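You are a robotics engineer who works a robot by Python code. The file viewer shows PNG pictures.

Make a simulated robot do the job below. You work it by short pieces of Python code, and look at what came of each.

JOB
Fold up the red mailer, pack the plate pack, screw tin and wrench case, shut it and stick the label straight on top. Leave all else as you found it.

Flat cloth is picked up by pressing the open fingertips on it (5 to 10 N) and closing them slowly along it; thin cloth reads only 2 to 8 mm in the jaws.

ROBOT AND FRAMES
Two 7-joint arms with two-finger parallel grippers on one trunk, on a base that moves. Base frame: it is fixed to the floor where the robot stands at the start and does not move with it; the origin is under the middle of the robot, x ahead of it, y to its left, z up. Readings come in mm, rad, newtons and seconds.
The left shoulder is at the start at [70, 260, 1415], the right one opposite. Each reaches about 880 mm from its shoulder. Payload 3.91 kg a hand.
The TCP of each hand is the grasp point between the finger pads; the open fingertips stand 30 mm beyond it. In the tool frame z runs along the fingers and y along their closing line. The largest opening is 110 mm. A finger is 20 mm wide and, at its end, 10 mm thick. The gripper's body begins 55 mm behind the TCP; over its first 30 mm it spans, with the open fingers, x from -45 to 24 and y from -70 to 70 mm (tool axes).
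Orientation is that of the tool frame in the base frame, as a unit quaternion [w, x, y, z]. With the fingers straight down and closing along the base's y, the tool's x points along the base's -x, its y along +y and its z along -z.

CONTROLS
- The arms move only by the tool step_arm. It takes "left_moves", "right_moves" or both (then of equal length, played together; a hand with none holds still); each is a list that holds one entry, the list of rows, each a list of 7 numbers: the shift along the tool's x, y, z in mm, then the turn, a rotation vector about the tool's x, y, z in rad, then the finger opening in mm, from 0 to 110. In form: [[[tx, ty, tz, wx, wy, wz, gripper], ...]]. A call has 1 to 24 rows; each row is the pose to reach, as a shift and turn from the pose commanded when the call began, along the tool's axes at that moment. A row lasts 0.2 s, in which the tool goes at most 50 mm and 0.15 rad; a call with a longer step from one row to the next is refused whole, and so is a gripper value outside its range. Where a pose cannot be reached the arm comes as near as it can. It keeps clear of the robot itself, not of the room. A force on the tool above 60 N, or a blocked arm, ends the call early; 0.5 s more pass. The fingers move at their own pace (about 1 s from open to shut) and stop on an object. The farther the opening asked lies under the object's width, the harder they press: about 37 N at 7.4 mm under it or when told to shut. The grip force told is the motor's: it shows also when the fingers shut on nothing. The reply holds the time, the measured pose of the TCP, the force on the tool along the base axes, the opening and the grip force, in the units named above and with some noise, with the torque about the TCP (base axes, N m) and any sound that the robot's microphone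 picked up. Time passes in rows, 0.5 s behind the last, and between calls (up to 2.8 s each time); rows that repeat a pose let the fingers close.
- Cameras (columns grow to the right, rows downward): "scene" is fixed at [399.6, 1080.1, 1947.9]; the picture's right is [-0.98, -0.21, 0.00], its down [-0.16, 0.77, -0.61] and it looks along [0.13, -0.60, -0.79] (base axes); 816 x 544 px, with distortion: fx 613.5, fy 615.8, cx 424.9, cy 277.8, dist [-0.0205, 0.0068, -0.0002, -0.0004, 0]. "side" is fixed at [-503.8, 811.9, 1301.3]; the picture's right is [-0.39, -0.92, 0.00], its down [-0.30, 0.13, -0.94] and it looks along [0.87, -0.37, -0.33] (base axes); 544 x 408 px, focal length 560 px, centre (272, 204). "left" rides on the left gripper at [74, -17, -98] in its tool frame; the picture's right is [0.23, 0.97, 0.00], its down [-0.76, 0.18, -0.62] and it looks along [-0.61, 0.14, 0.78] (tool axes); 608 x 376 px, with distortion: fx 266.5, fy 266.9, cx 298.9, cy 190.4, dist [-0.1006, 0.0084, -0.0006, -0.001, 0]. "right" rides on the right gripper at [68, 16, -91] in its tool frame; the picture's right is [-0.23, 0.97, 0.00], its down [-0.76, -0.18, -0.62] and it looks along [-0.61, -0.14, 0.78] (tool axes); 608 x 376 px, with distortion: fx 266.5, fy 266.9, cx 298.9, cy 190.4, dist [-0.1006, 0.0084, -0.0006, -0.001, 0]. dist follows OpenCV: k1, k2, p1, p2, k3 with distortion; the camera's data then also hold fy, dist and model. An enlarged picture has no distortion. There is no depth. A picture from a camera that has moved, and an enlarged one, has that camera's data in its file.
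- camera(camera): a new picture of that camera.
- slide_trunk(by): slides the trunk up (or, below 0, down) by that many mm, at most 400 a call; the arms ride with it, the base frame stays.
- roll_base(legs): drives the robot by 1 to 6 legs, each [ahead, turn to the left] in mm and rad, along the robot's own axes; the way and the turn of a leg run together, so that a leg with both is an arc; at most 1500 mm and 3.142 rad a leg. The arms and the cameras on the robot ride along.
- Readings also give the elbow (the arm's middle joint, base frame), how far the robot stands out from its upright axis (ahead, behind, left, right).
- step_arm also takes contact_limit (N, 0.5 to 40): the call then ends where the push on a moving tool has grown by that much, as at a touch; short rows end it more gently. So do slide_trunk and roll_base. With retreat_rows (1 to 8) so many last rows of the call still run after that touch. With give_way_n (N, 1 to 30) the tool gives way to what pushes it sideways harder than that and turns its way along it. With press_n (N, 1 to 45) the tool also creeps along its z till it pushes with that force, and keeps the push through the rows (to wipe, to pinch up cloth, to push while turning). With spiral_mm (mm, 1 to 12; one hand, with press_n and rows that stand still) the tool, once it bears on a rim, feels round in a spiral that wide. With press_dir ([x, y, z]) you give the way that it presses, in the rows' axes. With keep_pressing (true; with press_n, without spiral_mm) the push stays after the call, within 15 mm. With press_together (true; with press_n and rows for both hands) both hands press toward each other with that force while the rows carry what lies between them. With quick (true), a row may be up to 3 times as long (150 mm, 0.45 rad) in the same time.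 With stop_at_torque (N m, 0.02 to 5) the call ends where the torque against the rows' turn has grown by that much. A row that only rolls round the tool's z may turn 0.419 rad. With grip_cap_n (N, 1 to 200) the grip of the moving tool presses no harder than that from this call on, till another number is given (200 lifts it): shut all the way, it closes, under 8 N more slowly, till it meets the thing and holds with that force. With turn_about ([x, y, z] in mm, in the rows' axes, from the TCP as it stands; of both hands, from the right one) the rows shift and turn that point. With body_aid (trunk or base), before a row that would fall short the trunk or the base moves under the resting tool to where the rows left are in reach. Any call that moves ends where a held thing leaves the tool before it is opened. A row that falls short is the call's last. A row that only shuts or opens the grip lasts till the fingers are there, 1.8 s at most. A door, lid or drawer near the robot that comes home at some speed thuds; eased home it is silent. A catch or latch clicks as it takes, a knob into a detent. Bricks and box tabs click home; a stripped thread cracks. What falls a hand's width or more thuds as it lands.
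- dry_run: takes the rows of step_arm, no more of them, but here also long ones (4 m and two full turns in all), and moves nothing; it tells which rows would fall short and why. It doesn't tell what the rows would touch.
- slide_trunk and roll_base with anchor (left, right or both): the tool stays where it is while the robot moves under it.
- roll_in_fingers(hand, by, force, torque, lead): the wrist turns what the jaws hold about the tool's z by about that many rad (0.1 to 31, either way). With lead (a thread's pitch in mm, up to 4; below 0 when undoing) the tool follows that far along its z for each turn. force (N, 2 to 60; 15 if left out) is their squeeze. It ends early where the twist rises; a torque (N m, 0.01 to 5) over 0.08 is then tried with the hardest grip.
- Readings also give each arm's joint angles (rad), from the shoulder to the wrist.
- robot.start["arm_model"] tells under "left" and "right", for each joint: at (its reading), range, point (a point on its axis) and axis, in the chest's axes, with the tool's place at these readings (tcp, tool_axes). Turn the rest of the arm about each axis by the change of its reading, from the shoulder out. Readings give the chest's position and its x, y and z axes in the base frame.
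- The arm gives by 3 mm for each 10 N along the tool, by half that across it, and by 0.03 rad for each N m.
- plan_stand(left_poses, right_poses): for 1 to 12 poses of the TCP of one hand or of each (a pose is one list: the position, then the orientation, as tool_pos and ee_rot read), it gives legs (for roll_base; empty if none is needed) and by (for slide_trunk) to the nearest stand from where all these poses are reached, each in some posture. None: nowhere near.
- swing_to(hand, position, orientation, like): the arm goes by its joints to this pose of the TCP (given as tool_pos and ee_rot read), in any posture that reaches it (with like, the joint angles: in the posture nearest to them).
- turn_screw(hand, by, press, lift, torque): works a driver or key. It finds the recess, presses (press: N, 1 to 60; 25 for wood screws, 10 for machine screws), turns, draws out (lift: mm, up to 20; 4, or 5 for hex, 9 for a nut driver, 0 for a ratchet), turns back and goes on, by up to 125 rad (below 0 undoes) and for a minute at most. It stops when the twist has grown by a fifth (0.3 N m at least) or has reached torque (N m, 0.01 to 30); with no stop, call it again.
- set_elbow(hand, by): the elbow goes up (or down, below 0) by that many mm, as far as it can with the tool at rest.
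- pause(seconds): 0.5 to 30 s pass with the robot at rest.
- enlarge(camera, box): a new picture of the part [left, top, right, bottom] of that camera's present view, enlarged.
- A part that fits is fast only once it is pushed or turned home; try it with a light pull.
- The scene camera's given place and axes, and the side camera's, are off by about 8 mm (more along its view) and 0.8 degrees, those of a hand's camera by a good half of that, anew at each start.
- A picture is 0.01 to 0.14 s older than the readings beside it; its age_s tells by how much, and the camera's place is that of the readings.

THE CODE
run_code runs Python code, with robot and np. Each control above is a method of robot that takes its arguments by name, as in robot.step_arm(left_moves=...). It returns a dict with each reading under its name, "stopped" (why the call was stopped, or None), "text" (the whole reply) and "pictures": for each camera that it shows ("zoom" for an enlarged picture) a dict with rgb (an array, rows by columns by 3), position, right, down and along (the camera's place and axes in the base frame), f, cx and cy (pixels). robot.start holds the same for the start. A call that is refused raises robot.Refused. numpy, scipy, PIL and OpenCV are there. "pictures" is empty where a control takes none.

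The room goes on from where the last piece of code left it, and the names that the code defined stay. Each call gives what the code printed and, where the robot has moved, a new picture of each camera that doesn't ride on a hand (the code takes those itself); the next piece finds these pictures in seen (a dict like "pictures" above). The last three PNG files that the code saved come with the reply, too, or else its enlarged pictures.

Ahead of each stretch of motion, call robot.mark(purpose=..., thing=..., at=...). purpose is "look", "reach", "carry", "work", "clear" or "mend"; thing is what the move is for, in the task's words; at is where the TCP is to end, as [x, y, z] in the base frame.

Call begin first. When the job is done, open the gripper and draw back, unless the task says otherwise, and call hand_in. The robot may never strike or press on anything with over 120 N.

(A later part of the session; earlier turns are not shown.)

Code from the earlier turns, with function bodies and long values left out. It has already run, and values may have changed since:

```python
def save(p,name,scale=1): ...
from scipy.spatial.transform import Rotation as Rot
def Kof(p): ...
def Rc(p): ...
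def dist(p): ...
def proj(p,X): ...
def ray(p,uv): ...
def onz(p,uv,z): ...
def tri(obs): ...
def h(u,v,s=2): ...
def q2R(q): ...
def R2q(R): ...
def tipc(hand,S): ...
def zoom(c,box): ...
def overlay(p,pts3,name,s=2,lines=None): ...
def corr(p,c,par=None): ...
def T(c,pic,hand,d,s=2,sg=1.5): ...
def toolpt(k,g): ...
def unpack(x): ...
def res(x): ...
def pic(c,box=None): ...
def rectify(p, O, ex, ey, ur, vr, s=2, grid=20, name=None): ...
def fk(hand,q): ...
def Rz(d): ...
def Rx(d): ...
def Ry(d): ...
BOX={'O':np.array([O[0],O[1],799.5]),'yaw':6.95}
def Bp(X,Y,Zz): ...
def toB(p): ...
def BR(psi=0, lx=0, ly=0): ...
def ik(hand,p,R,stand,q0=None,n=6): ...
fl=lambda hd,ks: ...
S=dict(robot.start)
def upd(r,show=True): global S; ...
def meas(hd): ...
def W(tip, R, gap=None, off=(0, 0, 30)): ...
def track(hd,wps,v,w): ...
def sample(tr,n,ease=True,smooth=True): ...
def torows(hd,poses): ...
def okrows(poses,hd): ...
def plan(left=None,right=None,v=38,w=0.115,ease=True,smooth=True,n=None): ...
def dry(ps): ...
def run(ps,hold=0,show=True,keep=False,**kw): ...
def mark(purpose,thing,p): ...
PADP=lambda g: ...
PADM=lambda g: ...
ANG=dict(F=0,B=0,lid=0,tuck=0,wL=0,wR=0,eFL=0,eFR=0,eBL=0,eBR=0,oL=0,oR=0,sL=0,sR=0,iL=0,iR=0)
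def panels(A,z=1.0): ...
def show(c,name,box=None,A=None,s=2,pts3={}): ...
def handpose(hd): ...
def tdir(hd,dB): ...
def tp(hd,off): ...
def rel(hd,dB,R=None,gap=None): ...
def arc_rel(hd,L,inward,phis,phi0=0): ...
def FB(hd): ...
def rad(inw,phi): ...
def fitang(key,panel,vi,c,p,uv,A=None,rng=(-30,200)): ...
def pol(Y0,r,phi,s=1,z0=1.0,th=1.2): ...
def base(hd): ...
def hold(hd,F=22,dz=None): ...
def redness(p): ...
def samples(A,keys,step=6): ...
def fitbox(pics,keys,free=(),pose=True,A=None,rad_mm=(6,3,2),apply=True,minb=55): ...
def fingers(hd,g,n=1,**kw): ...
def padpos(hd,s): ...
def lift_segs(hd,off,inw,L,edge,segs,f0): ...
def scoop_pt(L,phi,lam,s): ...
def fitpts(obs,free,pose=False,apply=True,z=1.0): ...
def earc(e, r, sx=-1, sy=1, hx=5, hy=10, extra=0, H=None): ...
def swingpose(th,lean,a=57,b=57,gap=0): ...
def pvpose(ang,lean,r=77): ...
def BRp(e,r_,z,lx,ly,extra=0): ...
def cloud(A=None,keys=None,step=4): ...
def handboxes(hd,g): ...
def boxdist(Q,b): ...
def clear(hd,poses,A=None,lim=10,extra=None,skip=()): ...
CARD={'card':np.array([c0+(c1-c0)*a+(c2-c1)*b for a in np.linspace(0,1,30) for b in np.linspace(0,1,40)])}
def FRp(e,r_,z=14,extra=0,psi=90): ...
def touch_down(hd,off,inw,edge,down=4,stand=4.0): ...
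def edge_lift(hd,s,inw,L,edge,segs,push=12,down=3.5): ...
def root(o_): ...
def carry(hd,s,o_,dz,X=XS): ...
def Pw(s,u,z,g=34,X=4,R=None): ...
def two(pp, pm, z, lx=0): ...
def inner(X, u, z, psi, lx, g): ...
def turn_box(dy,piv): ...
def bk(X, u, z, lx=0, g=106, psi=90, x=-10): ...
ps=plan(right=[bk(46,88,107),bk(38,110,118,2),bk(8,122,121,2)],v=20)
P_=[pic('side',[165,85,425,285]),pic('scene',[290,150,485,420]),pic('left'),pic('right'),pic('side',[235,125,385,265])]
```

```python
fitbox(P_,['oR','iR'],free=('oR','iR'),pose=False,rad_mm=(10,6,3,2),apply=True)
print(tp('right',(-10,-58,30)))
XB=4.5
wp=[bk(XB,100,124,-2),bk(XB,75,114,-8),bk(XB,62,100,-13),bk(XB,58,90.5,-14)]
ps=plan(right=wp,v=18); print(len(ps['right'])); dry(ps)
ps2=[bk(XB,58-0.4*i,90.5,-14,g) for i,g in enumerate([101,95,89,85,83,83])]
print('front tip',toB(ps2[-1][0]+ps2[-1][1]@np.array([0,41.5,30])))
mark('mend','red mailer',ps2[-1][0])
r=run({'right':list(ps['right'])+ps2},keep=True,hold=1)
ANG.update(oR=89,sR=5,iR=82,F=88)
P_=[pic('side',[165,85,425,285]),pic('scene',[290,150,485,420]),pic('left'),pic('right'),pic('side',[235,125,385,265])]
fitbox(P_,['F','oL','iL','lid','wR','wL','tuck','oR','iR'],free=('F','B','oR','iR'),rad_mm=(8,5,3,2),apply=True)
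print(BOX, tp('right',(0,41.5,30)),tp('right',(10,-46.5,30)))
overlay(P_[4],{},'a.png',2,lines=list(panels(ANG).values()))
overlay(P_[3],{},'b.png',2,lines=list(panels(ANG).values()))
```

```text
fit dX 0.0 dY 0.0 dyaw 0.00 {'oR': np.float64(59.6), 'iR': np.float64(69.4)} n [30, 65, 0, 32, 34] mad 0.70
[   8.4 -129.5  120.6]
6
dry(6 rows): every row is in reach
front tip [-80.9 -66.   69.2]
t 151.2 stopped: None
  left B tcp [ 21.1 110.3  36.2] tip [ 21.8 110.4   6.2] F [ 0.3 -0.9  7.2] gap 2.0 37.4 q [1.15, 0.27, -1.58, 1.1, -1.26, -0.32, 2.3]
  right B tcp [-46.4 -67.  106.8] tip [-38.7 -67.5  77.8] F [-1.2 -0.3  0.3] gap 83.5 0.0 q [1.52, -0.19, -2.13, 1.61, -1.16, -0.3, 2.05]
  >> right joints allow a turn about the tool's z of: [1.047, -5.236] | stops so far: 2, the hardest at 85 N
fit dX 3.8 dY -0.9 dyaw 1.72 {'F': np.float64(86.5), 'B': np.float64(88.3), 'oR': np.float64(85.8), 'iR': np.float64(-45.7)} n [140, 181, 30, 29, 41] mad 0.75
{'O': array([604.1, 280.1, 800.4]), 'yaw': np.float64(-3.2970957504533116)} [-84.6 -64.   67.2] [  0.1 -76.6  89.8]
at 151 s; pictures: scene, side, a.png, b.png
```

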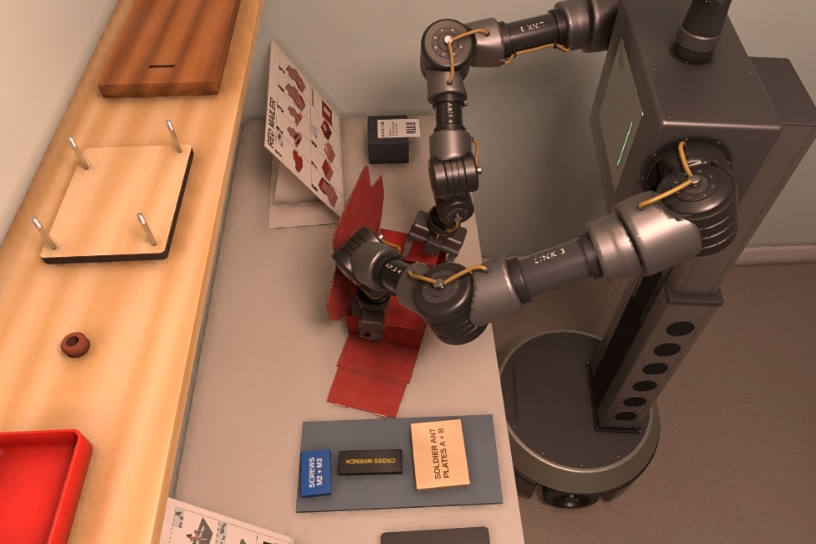

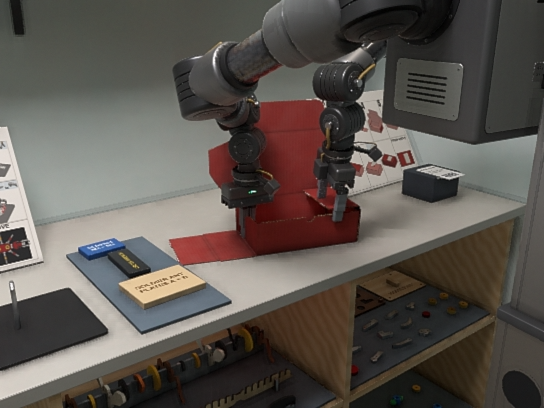

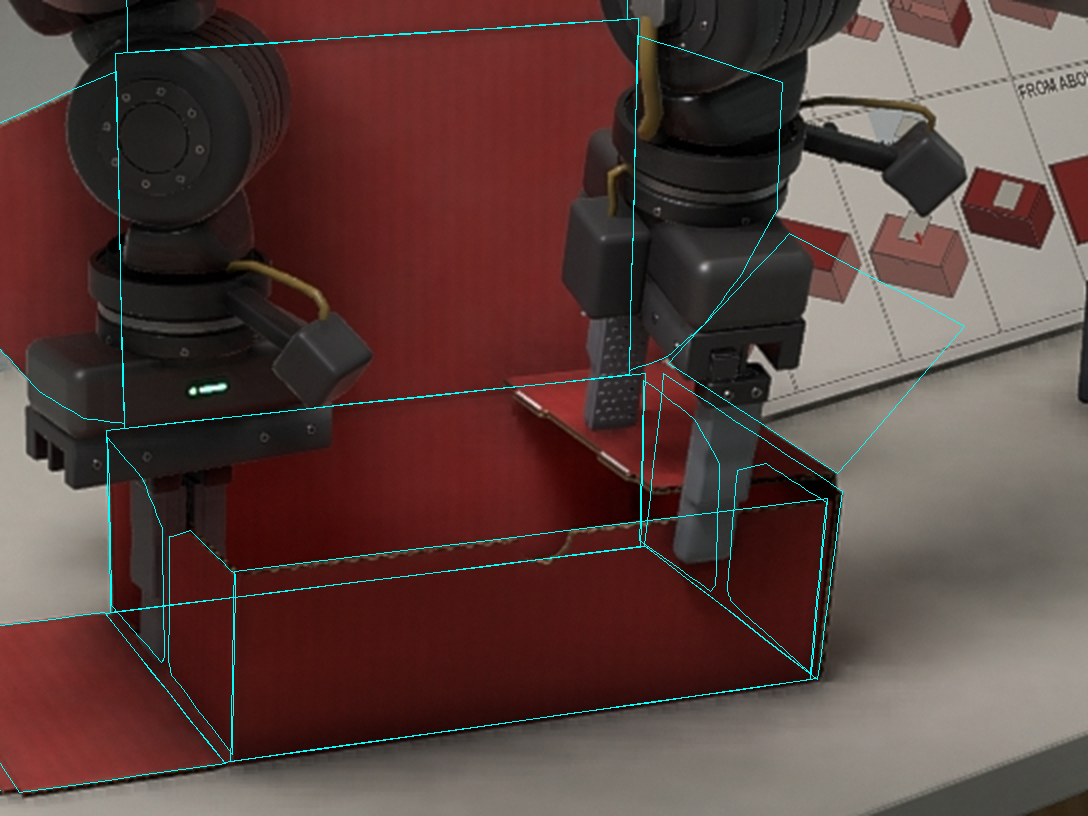

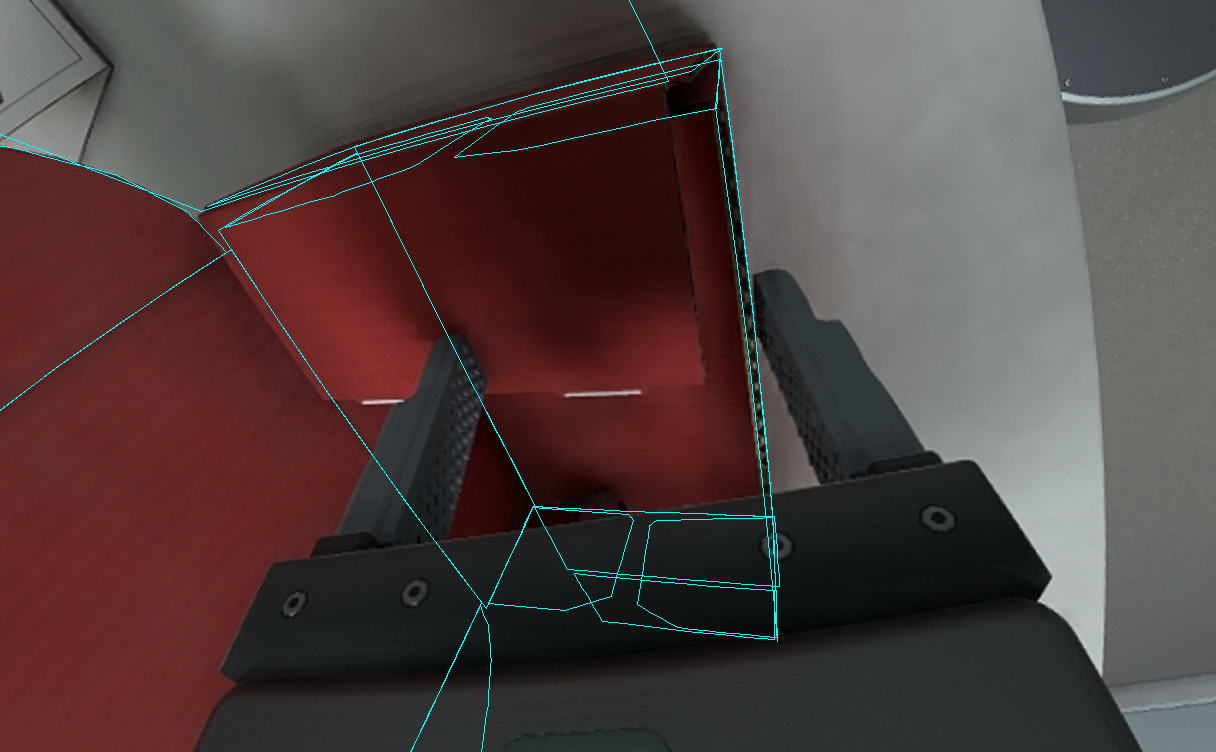

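```python
ANG.update(oR=87,sR=5,iR=84)
def dn(u,z,lx,g=83,xf=-81.3): return bk(xf+(g+5)*np.cos(np.radians(lx)),u,z,lx,g,90,10)
wp=[dn(74.5,82,-14),dn(74.5,73,-13),dn(79,57,-7),dn(89,41.5,-2),dn(100.5,31.5,0),dn(108,26.5,0)]
ps=plan(right=wp,v=8); print(len(ps['right'])); dry(ps)
mark('work','red mailer',ps['right'][-1][0])
r=run(ps,keep=True,contact_limit=18)
P_=[pic('side',[165,85,425,285]),pic('scene',[290,150,485,420]),pic('left'),pic('right'),pic('side',[265,155,385,245])]
fitbox(P_,['F','oL','iL','lid','wR','wL','tuck'],free=('F','B'),rad_mm=(6,3,2),apply=True)
print(BOX, tp('right',(0,41.5,30)),tp('right',(10,-46.5,30)))
save(P_[4],'a.png',2); save(P_[3],'b.png',2)
```

```text
9
dry(9 rows): every row is in reach
t 154.5 stopped: None
  left B tcp [ 20.2 110.7  36.2] tip [ 20.8 110.8   6.2] F [-2.3 -0.5  7.1] gap 2.0 37.2 q [1.15, 0.28, -1.58, 1.11, -1.25, -0.32, 2.3]
  right B tcp [-38.5 -97.6  55.3] tip [-38.1 -97.8  25.3] F [1.4 4.4 1.3] gap 83.6 0.7 q [1.39, -0.03, -2.09, 1.45, -1.05, -0.13, 1.7]
  >> right joints allow a turn about the tool's z of: [1.396, -4.887] | stops so far: 2, the hardest at 85 N
fit dX 18.6 dY -10.5 dyaw 9.05 {'F': np.float64(84.1), 'B': np.float64(92.6)} n [124, 81, 26, 1, 9] mad 0.93
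{'O': array([622.1, 268.6, 800.4]), 'yaw': np.float64(5.750751391969385)} [-110.7  -70.8   24.8] [-25.4 -94.4  26. ]
at 155 s; pictures: scene, side, a.png, b.png
```

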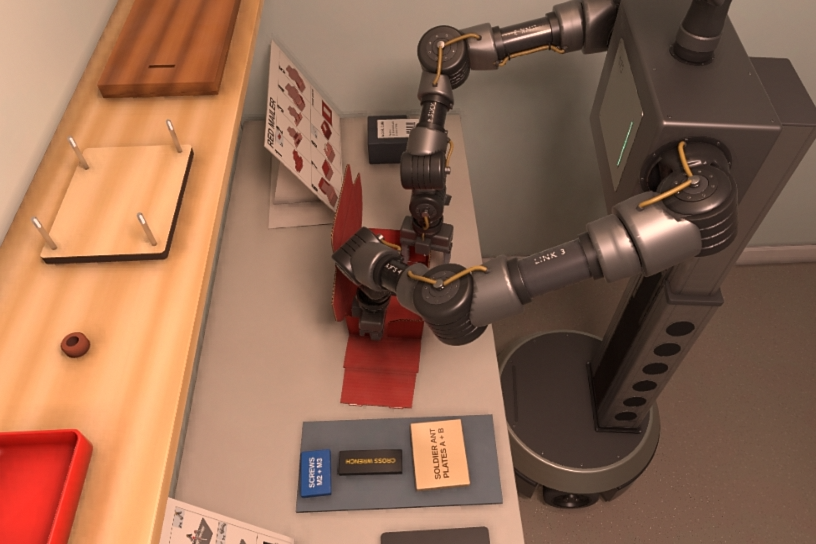

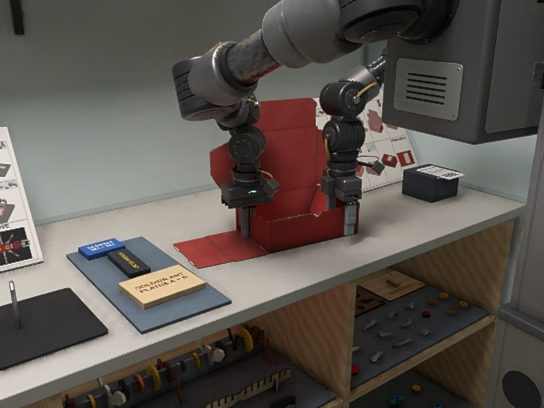

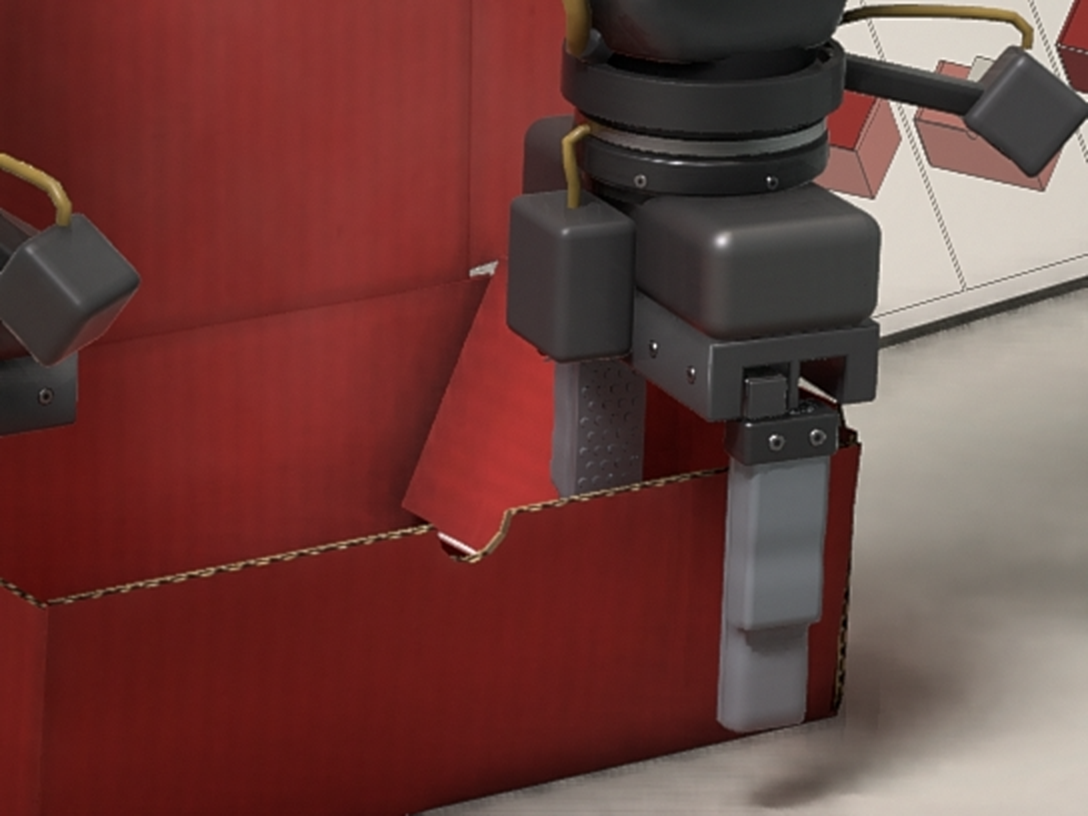

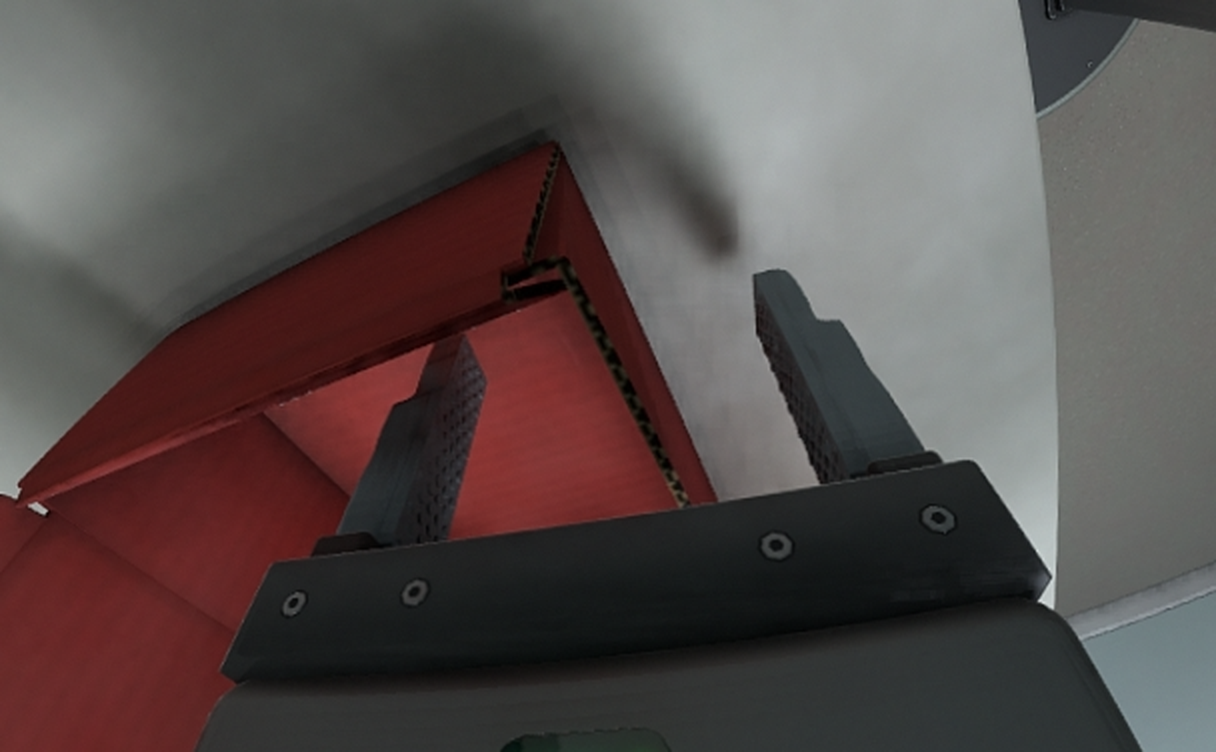

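```python
ANG.update(oR=90,sR=20,iR=135,B=88)
fitbox(P_,['F','oL','iL','lid','wR','wL','tuck','oR'],free=('F','B','oR'),rad_mm=(6,3,2),apply=True)
print(BOX, tp('right',(0,41.5,30)),tp('right',(10,-46.5,30)), tp('left',(0,0,30)))
overlay(P_[4],{},'a.png',2,lines=list(panels(ANG).values()))
p=pic('right',[215,105,325,175]); overlay(p,{},'b.png',2,lines=[panels(ANG)[k] for k in('F','eFR','oR','iR')]); save(p,'c.png',2)
```

```text
fit dX 3.1 dY -1.6 dyaw 0.91 {'F': np.float64(80.8), 'B': np.float64(88.6), 'oR': np.float64(87.2)} n [147, 150, 38, 49, 32] mad 0.58
{'O': array([625.4, 267.3, 800.4]), 'yaw': np.float64(6.664366170590961)} [-114.9  -67.4   24.8] [-30.  -92.4  26. ] [ 20.1 120.7   6.2]
at 155 s; pictures: a.png, b.png, c.png
```

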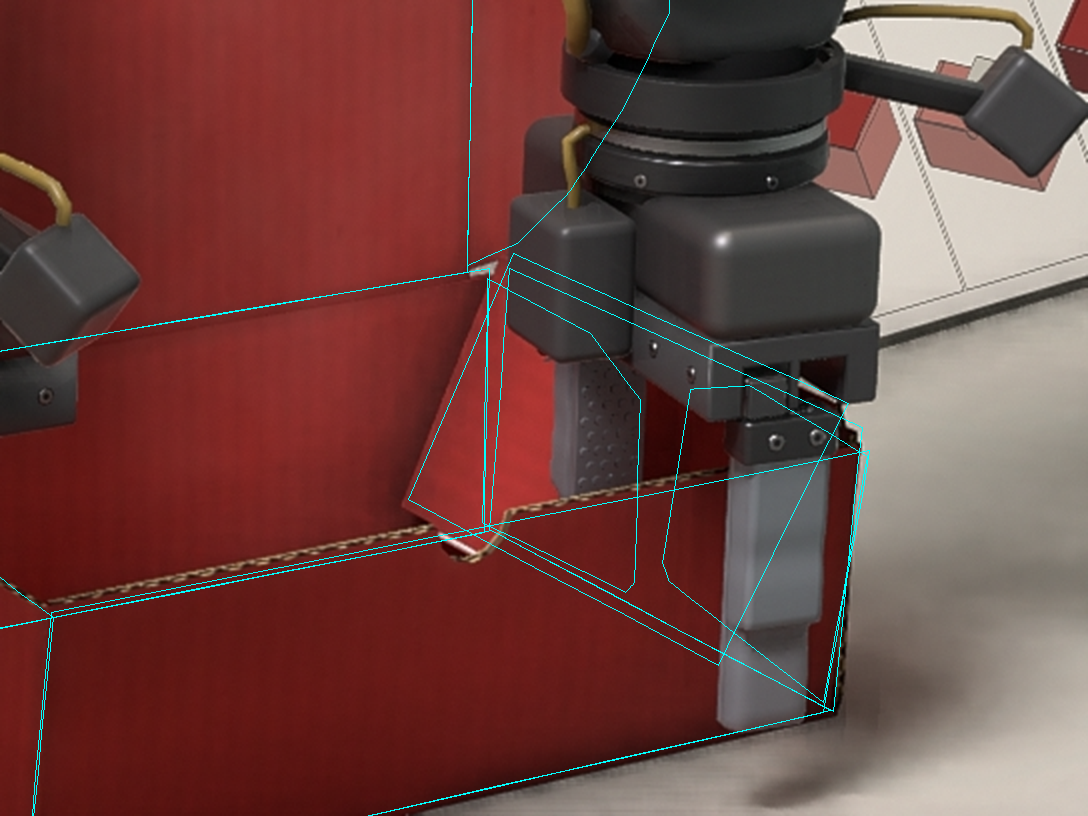

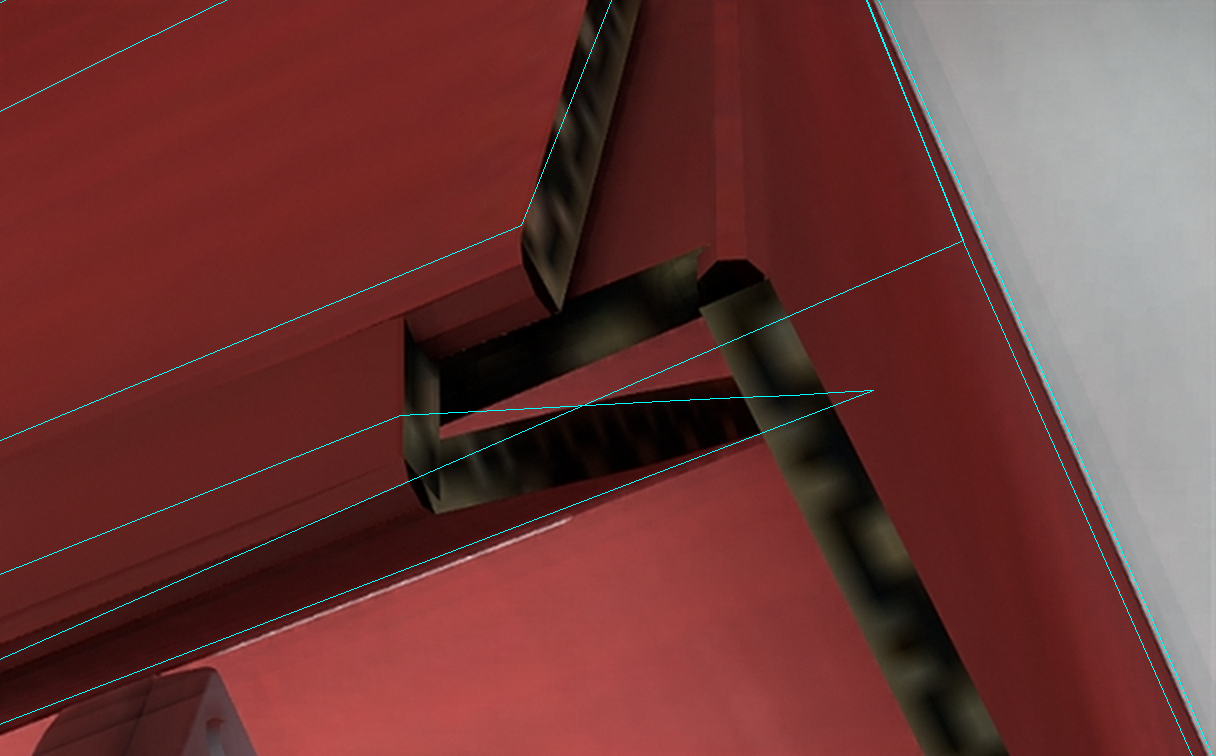

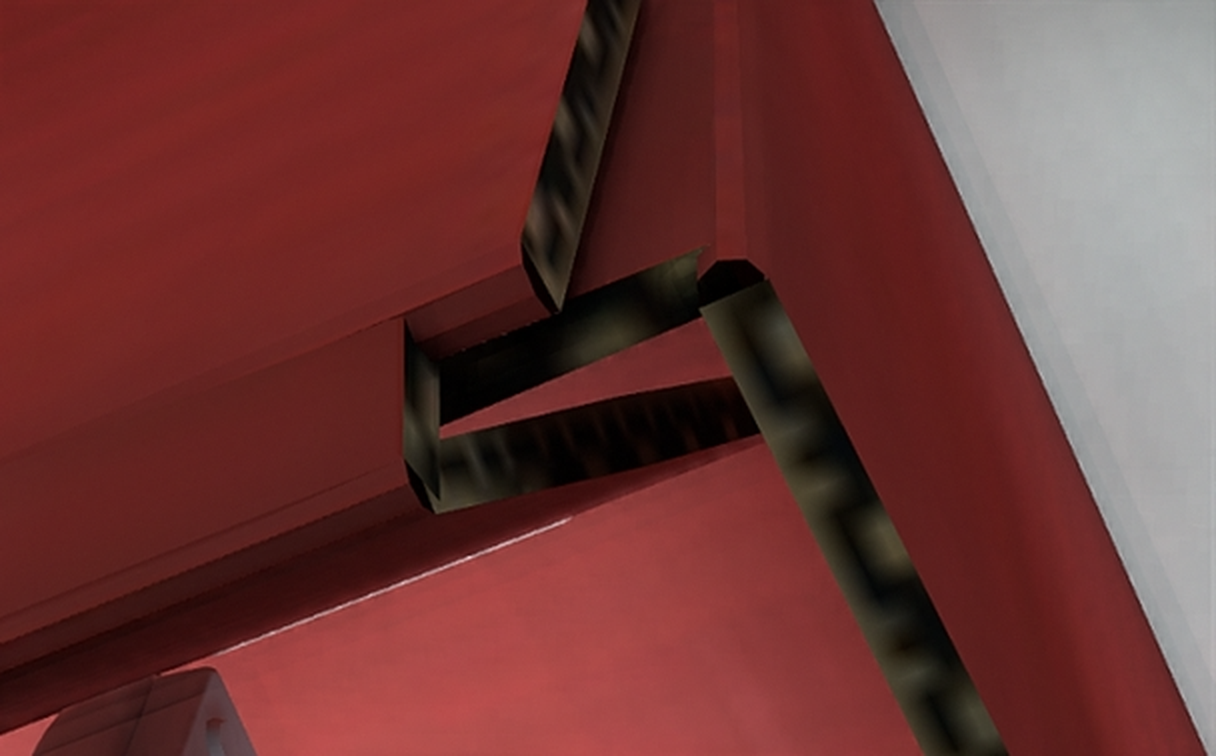

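```python
ANG.update(F=86,oR=90,sR=45,iR=110)
fitbox(P_,['oL','iL','lid','wR','wL','tuck','oR','bot'],free=('B',),rad_mm=(4,3,2),apply=True)
pz=p
obs=[(pz,'F',1,h(732,295)),(pz,'oR',1,h(540,268)),(pz,'iR',0,h(422,485)),(P_[4],'iR',2,h(404,503)),(P_[4],'F',2,h(46,604))]
fitpts(obs,('F','oR','sR','iR'),pose=False)
print(BOX, tp('right',(0,41.5,30)),tp('right',(10,-41.5,30)), tp('left',(0,0,30)))
overlay(P_[4],{},'a.png',2,lines=list(panels(ANG).values()))
overlay(P_[3],{},'b.png',2,lines=list(panels(ANG).values()))
```

```text
fit dX -0.1 dY -0.5 dyaw -0.02 {'B': np.float64(88.5)} n [137, 151, 39, 30, 25] mad 0.78
{'F': 85.3, 'oR': 88.5, 'sR': 26.1, 'iR': 128.2}  res mm [ 1.5  0.5  0.3 -0.   0.6 -0.4  0.  -0.1 -1.2 -0.6]
{'O': array([625.3, 266.8, 800.4]), 'yaw': np.float64(6.647115443215373)} [-114.8  -66.9   24.8] [-34.7 -91.   25.9] [ 20.2 121.2   6.2]
at 155 s; pictures: a.png, b.png
```

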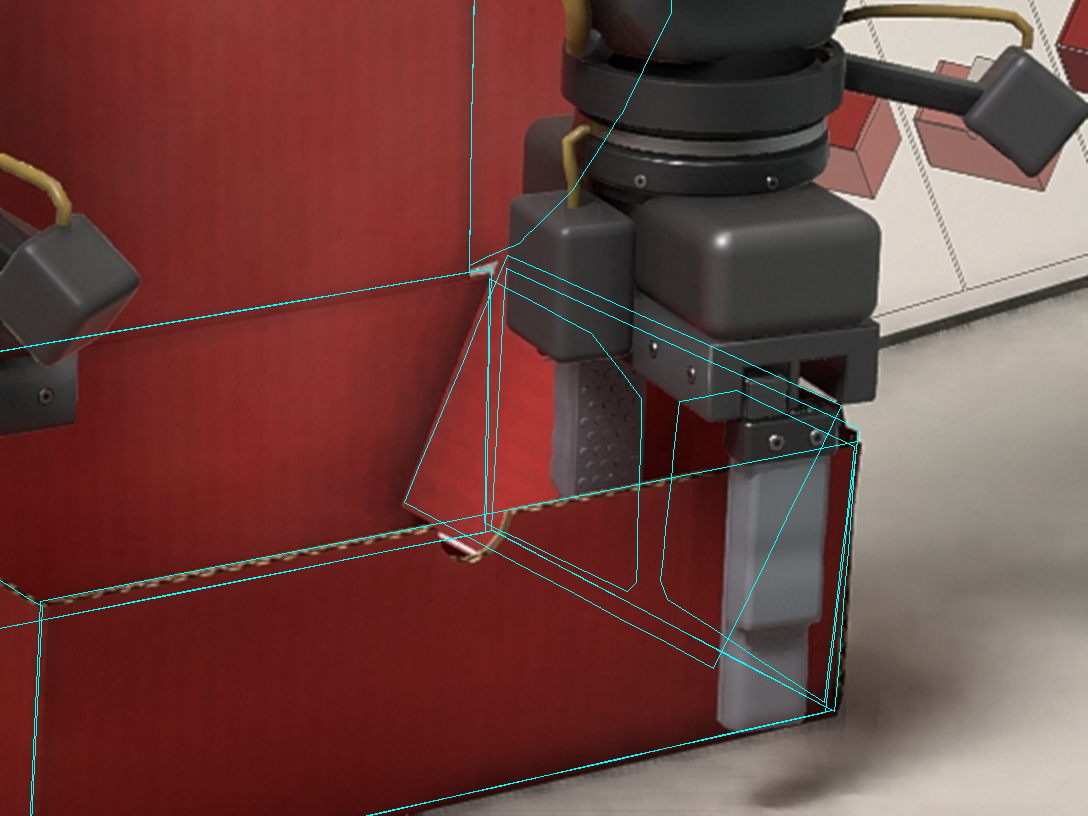

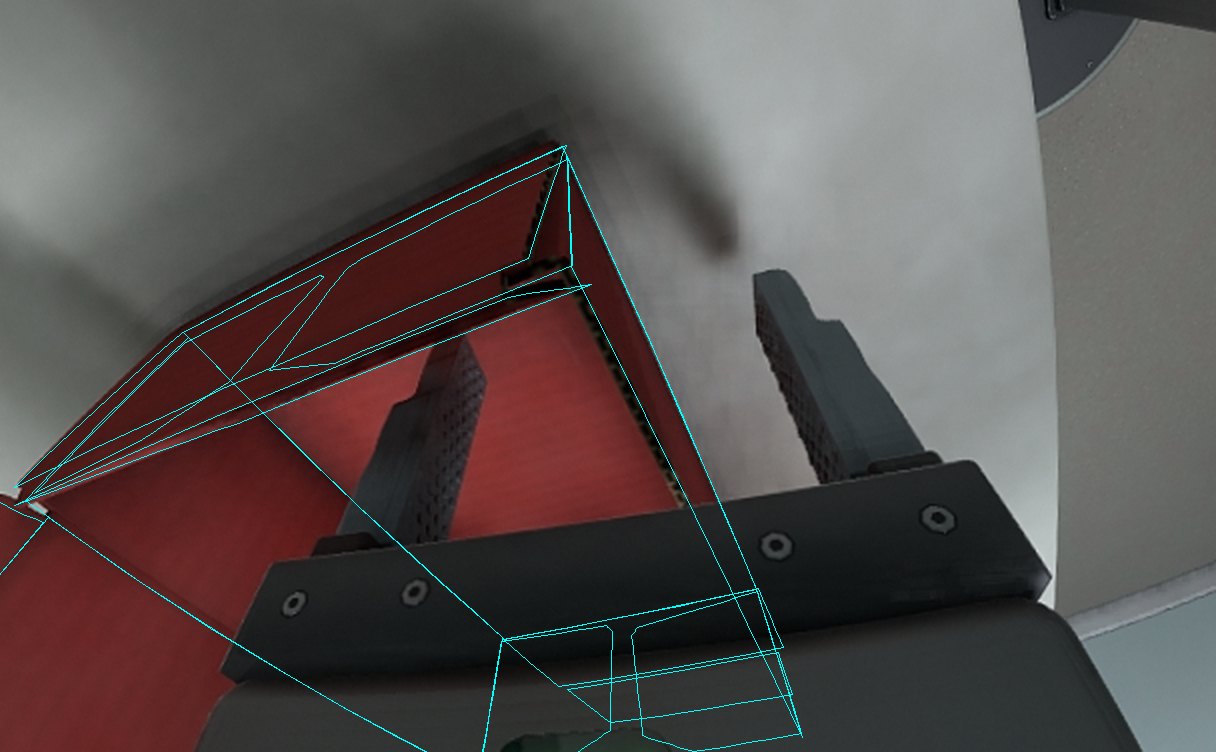

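```python
def handpts(hd,p,R,g,step=10):
    P=[]
    for part,bs in handboxes(hd,g).items():
        for b in bs:
            ax=[np.linspace(b[2*i],b[2*i+1],max(2,int((b[2*i+1]-b[2*i])/step)+1)) for i in range(3)]
            P.append(np.stack(np.meshgrid(*ax),-1).reshape(-1,3))
    return np.concatenate(P)@R.T+p
def hh(L,Rr):
    Q=(handpts('left',*L)-Rr[0])@Rr[1]
    return min((boxdist(Q,b).min(),part) for part,bs in handboxes('right',Rr[2]).items() for b in bs)
Alock=dict(ANG,F=87,oR=90,sR=60,iR=120)
CL=cloud(Alock); lidpts=np.concatenate([CL[k] for k in('lid','wL','wR','tuck','B')])
def lidclear(hd,p,R,g,Q=None):
    Qt=((lidpts if Q is None else Q)-p)@R
    return min(boxdist(Qt,b).min() for bs in handboxes(hd,g).values() for b in bs)
for rl in(-15,-25,-32):
    Rr=W((-45,-120,14),BR(180,rl),8); res=[]
    for psi in(0,-30,-60,-90,30):
        for lx in(0,-8,-16):
            for ly in(0,15,25,35):
                for X in(15,25,35,45):
                    L=W((X,-120,82),BR(psi,lx,ly),0); dl=lidclear('left',*L)
                    if dl<6: continue
                    d=hh(L,Rr); res.append((round(min(d[0],dl*2),0),psi,lx,ly,X,round(d[0]),d[1],round(dl)))
    print('right lean',rl)
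    for ly in(0,15,25,35): print('  ',sorted([r_ for r_ in res if r_[3]==ly],reverse=True)[:2])
```

```text
right lean -15
   [(np.float64(-15.0), 30, -8, 0, 35, -15, 'cam', 10), (np.float64(-16.0), -60, 0, 0, 15, -16, 'cam', 8)]
   [(np.float64(-7.0), -90, 0, 15, 15, -7, 'cam', 12), (np.float64(-7.0), -90, -8, 15, 25, -7, 'cam', 13)]
   [(np.float64(0.0), -90, 0, 25, 15, 0, 'cam', 12), (np.float64(-2.0), -90, -8, 25, 25, -2, 'wrist', 12)]
   [(np.float64(5.0), -90, -16, 35, 35, 5, 'wrist', 10), (np.float64(3.0), -60, 0, 35, 15, 3, 'cam', 7)]
right lean -25
   [(np.float64(-4.0), 30, -8, 0, 35, -4, 'cam', 10), (np.float64(-5.0), 30, 0, 0, 15, -5, 'cam', 15)]
   [(np.float64(-0.0), 30, 0, 15, 15, 0, 'cam', 11), (np.float64(-0.0), 0, 0, 15, 25, 0, 'wrist', 12)]
   [(np.float64(3.0), 30, 0, 25, 15, 3, 'wrist', 11), (np.float64(2.0), -90, 0, 25, 15, 2, 'cam', 12)]
   [(np.float64(11.0), -90, 0, 35, 15, 11, 'cam', 12), (np.float64(11.0), -90, -8, 35, 25, 11, 'cam', 10)]
right lean -32
   [(np.float64(1.0), 30, 0, 0, 15, 1, 'cam', 15), (np.float64(-3.0), 0, 0, 0, 25, -3, 'cam', 13)]
   [(np.float64(3.0), 30, 0, 15, 15, 3, 'cam', 11), (np.float64(2.0), 0, 0, 15, 25, 2, 'cam', 12)]
   [(np.float64(8.0), 0, 0, 25, 25, 8, 'cam', 12), (np.float64(8.0), 0, 0, 25, 15, 8, 'cam', 22)]
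   [(np.float64(21.0), 0, 0, 35, 25, 21, 'wrist', 11), (np.float64(21.0), -90, 0, 35, 15, 21, 'cam', 12)]
at 155 s; pictures: none, as the robot has not moved
```

```python
p0=toB(base('right')[0]+base('right')[1]@np.array([10,-41.5,30])); print('cmd pivot',p0)
X0,u0,z0=p0[0],-p0[1],p0[2]
wp=[inner(X0,u0+du,z0,psi,lx,g) for psi,lx,g,du in[(100,0,83,0),(120,-1,83,0.3),(135,-4,79,0.8),(150,-8,66,1.4),(165,-11,52,1.8),(180,-14,39,1.8)]]
ps=plan(right=wp,v=8,w=0.10); print(len(ps['right']),[round(p[2]) for p in ps['right']]); dry(ps)
clear('right',ps['right'],A=ANG,lim=7,extra=CARD,skip=(('fing','iR'),))
print([np.round(toB(p[0]+p[1]@np.array([10,-p[2]/2,30])),1).tolist() for p in ps['right'][::3]])
```

```text
cmd pivot [-36.5 -91.   26.5]
18 [83, 83, 83, 83, 83, 83, 83, 79, 79, 66, 66, 52, 52, 52, 39, 39, 39, 39]
dry(18 rows): every row is in reach
right near: fing-oR 7@17
[[-36.4, -91.0, 26.5], [-36.4, -91.0, 26.5], [-36.4, -91.4, 26.6], [-40.4, -95.9, 26.2], [-38.1, -96.2, 26.2], [-36.9, -96.2, 26.3]]
at 155 s; pictures: scene, side
```

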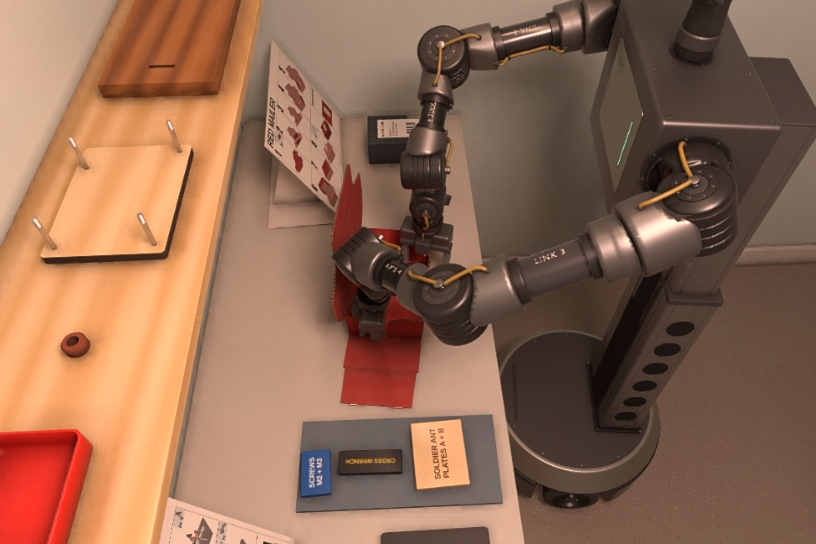

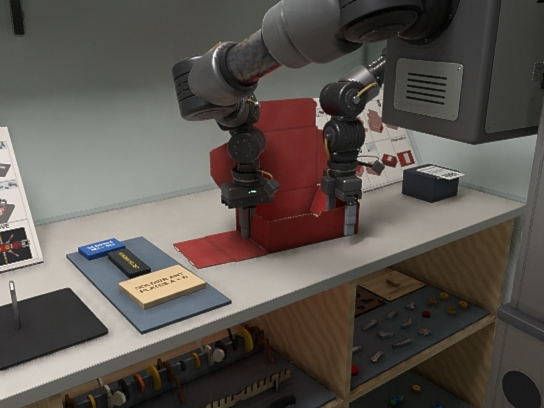

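```python
psis=[83,88,94.5,101,107.5,114,120.5,127,133,139,145,150.5,156,161,166,170.5,174.5,178,180]
gs=  [83,83,83,83,83,83,83,80,76.5,72.5,68,63.5,59,54.5,50,46,42.5,39,39]
rows=[inner(X0,u0+np.interp(p_,[110,165],[0,1.8]),z0,p_,np.interp(p_,[110,135,180],[0,-4,-14]),g) for p_,g in zip(psis,gs)]
print(okrows(rows,'right'))
clear('right',rows,A=ANG,lim=7,extra=CARD,skip=(('fing','iR'),))
mark('work','red mailer',rows[-1][0])
r=run({'right':rows},keep=True,contact_limit=15)
P_=[pic('side',[165,85,425,285]),pic('scene',[290,150,485,420]),pic('left'),pic('right'),pic('side',[265,155,385,245])]
fitbox(P_,['oL','iL','lid','wR','wL','tuck','oR','bot'],free=('B',),rad_mm=(8,5,3,2),apply=True)
print(BOX, tp('right',(0,19.5,30)),tp('right',(0,-19.5,30)), tp('left',(0,0,30)))
overlay(P_[4],{},'a.png',2,lines=list(panels(ANG).values()))
overlay(P_[3],{},'b.png',2,lines=list(panels(ANG).values()))
```

```text
True
right near: fing-oR 6@17
t 159.2 stopped: None
  left B tcp [ 19.8 121.3  36.2] tip [ 20.4 121.3   6.2] F [-1.9  1.7  8. ] gap 2.0 37.0 q [1.15, 0.27, -1.58, 1.09, -1.24, -0.32, 2.29]
  right B tcp [ -51.2 -113.3   53.8] tip [ -43.7 -113.8   24.8] F [ 1.3 -0.4  1.4] gap 39.4 2.0 q [1.42, 0.03, -2.2, 1.6, -0.96, -0.42, 0.03]
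  >> right joints allow a turn about the tool's z of: [3.316, -3.142] | stops so far: 2, the hardest at 85 N
fit dX 5.9 dY -3.1 dyaw 2.84 {'B': np.float64(91.6)} n [158, 158, 36, 2, 38] mad 0.81
{'O': array([631.5, 264.4, 800.4]), 'yaw': np.float64(9.487244879707404)} [ -56.  -127.6   25. ] [-54.  -88.6  24.5] [ 20.6 123.5   6.2]
at 159 s; pictures: scene, side, a.png, b.png
```

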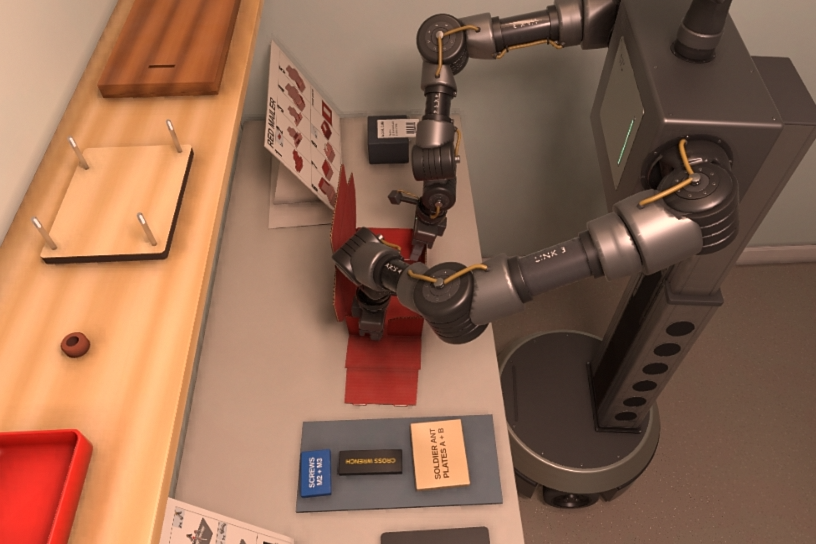

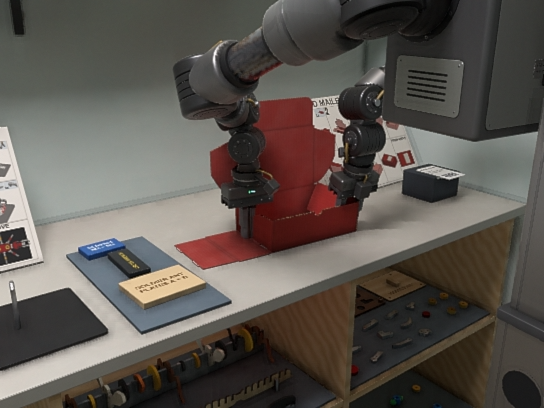

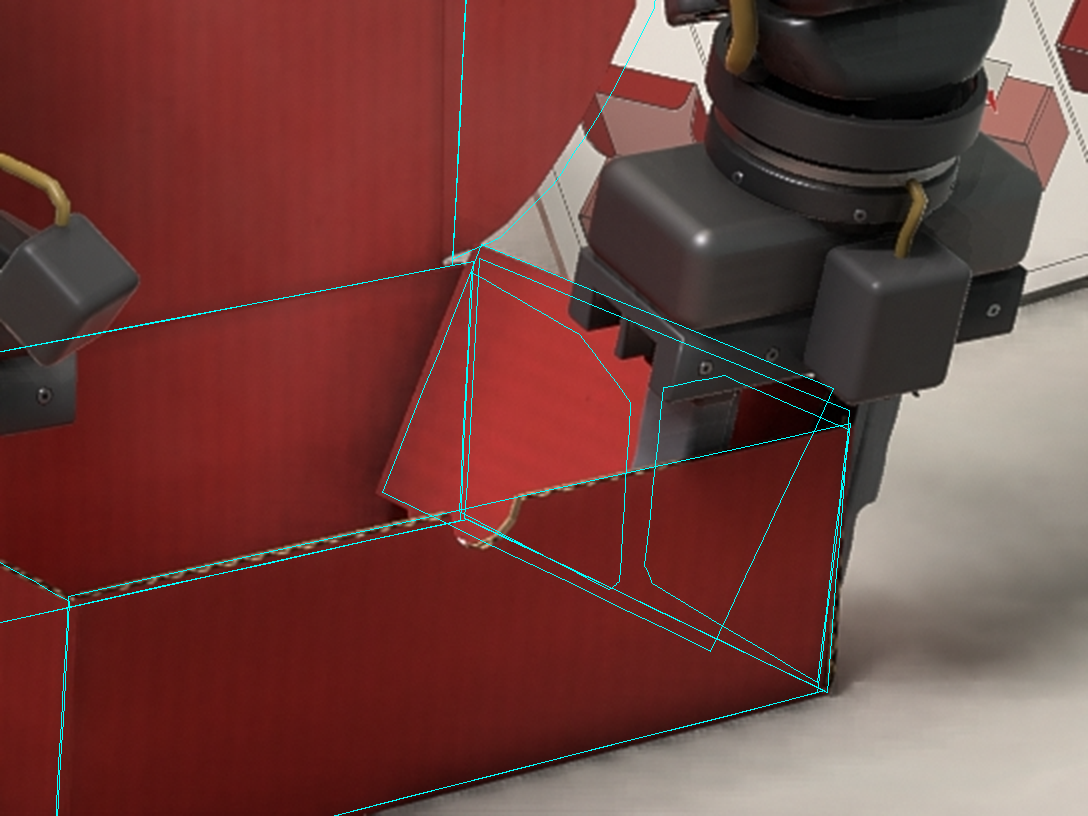

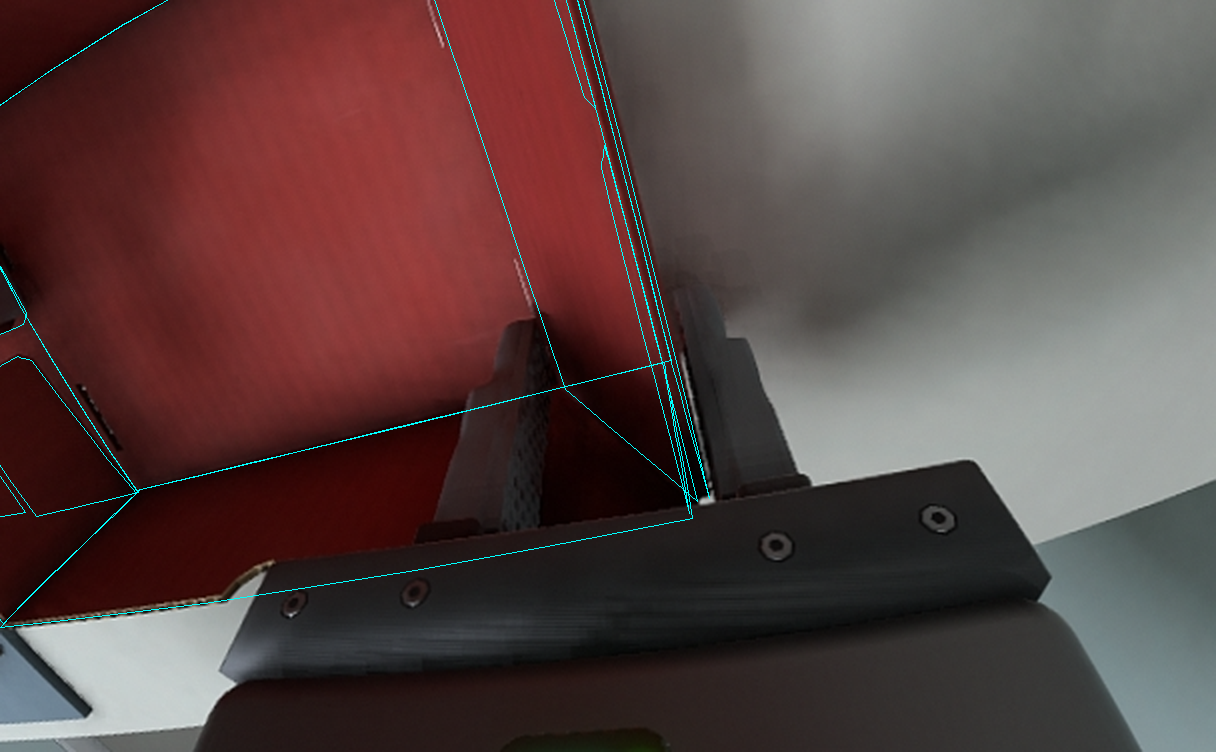

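```python
ANG['B']=88.5
fitbox(P_,['oL','iL','lid','wR','wL','tuck','oR','bot'],free=(),rad_mm=(5,3,2),apply=True)
fitbox(P_,['oL','iL','lid','wR','wL','tuck','oR','bot','F'],free=('B','F'),rad_mm=(3,2),apply=True)
print(BOX, tp('right',(0,19.5,30)),tp('right',(0,-19.5,30)),tp('right',(0,19.5,-25)), tp('left',(0,0,30)))
print(np.degrees(Rot.from_matrix(BR(180).T@meas('right')[1]).as_rotvec()))
overlay(P_[4],{},'a.png',2,lines=list(panels(ANG).values()))
p=pic('right',[250,130,420,270]); overlay(p,{},'b.png',2,lines=[panels(ANG)[k] for k in('F','oR','iR')])
```

```text
fit dX 0.3 dY -0.4 dyaw 0.12 {} n [182, 147, 35, 0, 45] mad 0.77
fit dX -0.7 dY 0.1 dyaw -0.15 {'B': np.float64(88.2), 'F': np.float64(87.7)} n [199, 159, 35, 18, 70] mad 0.84
{'O': array([631.1, 264. , 800.4]), 'yaw': np.float64(9.45752109888326)} [ -55.5 -127.3   25. ] [-53.5 -88.3  24.5] [ -69.2 -125.8   78.3] [ 21.  123.8   6.2]
[-1.2 14.4  2.7]
at 159 s; pictures: a.png, b.png
```

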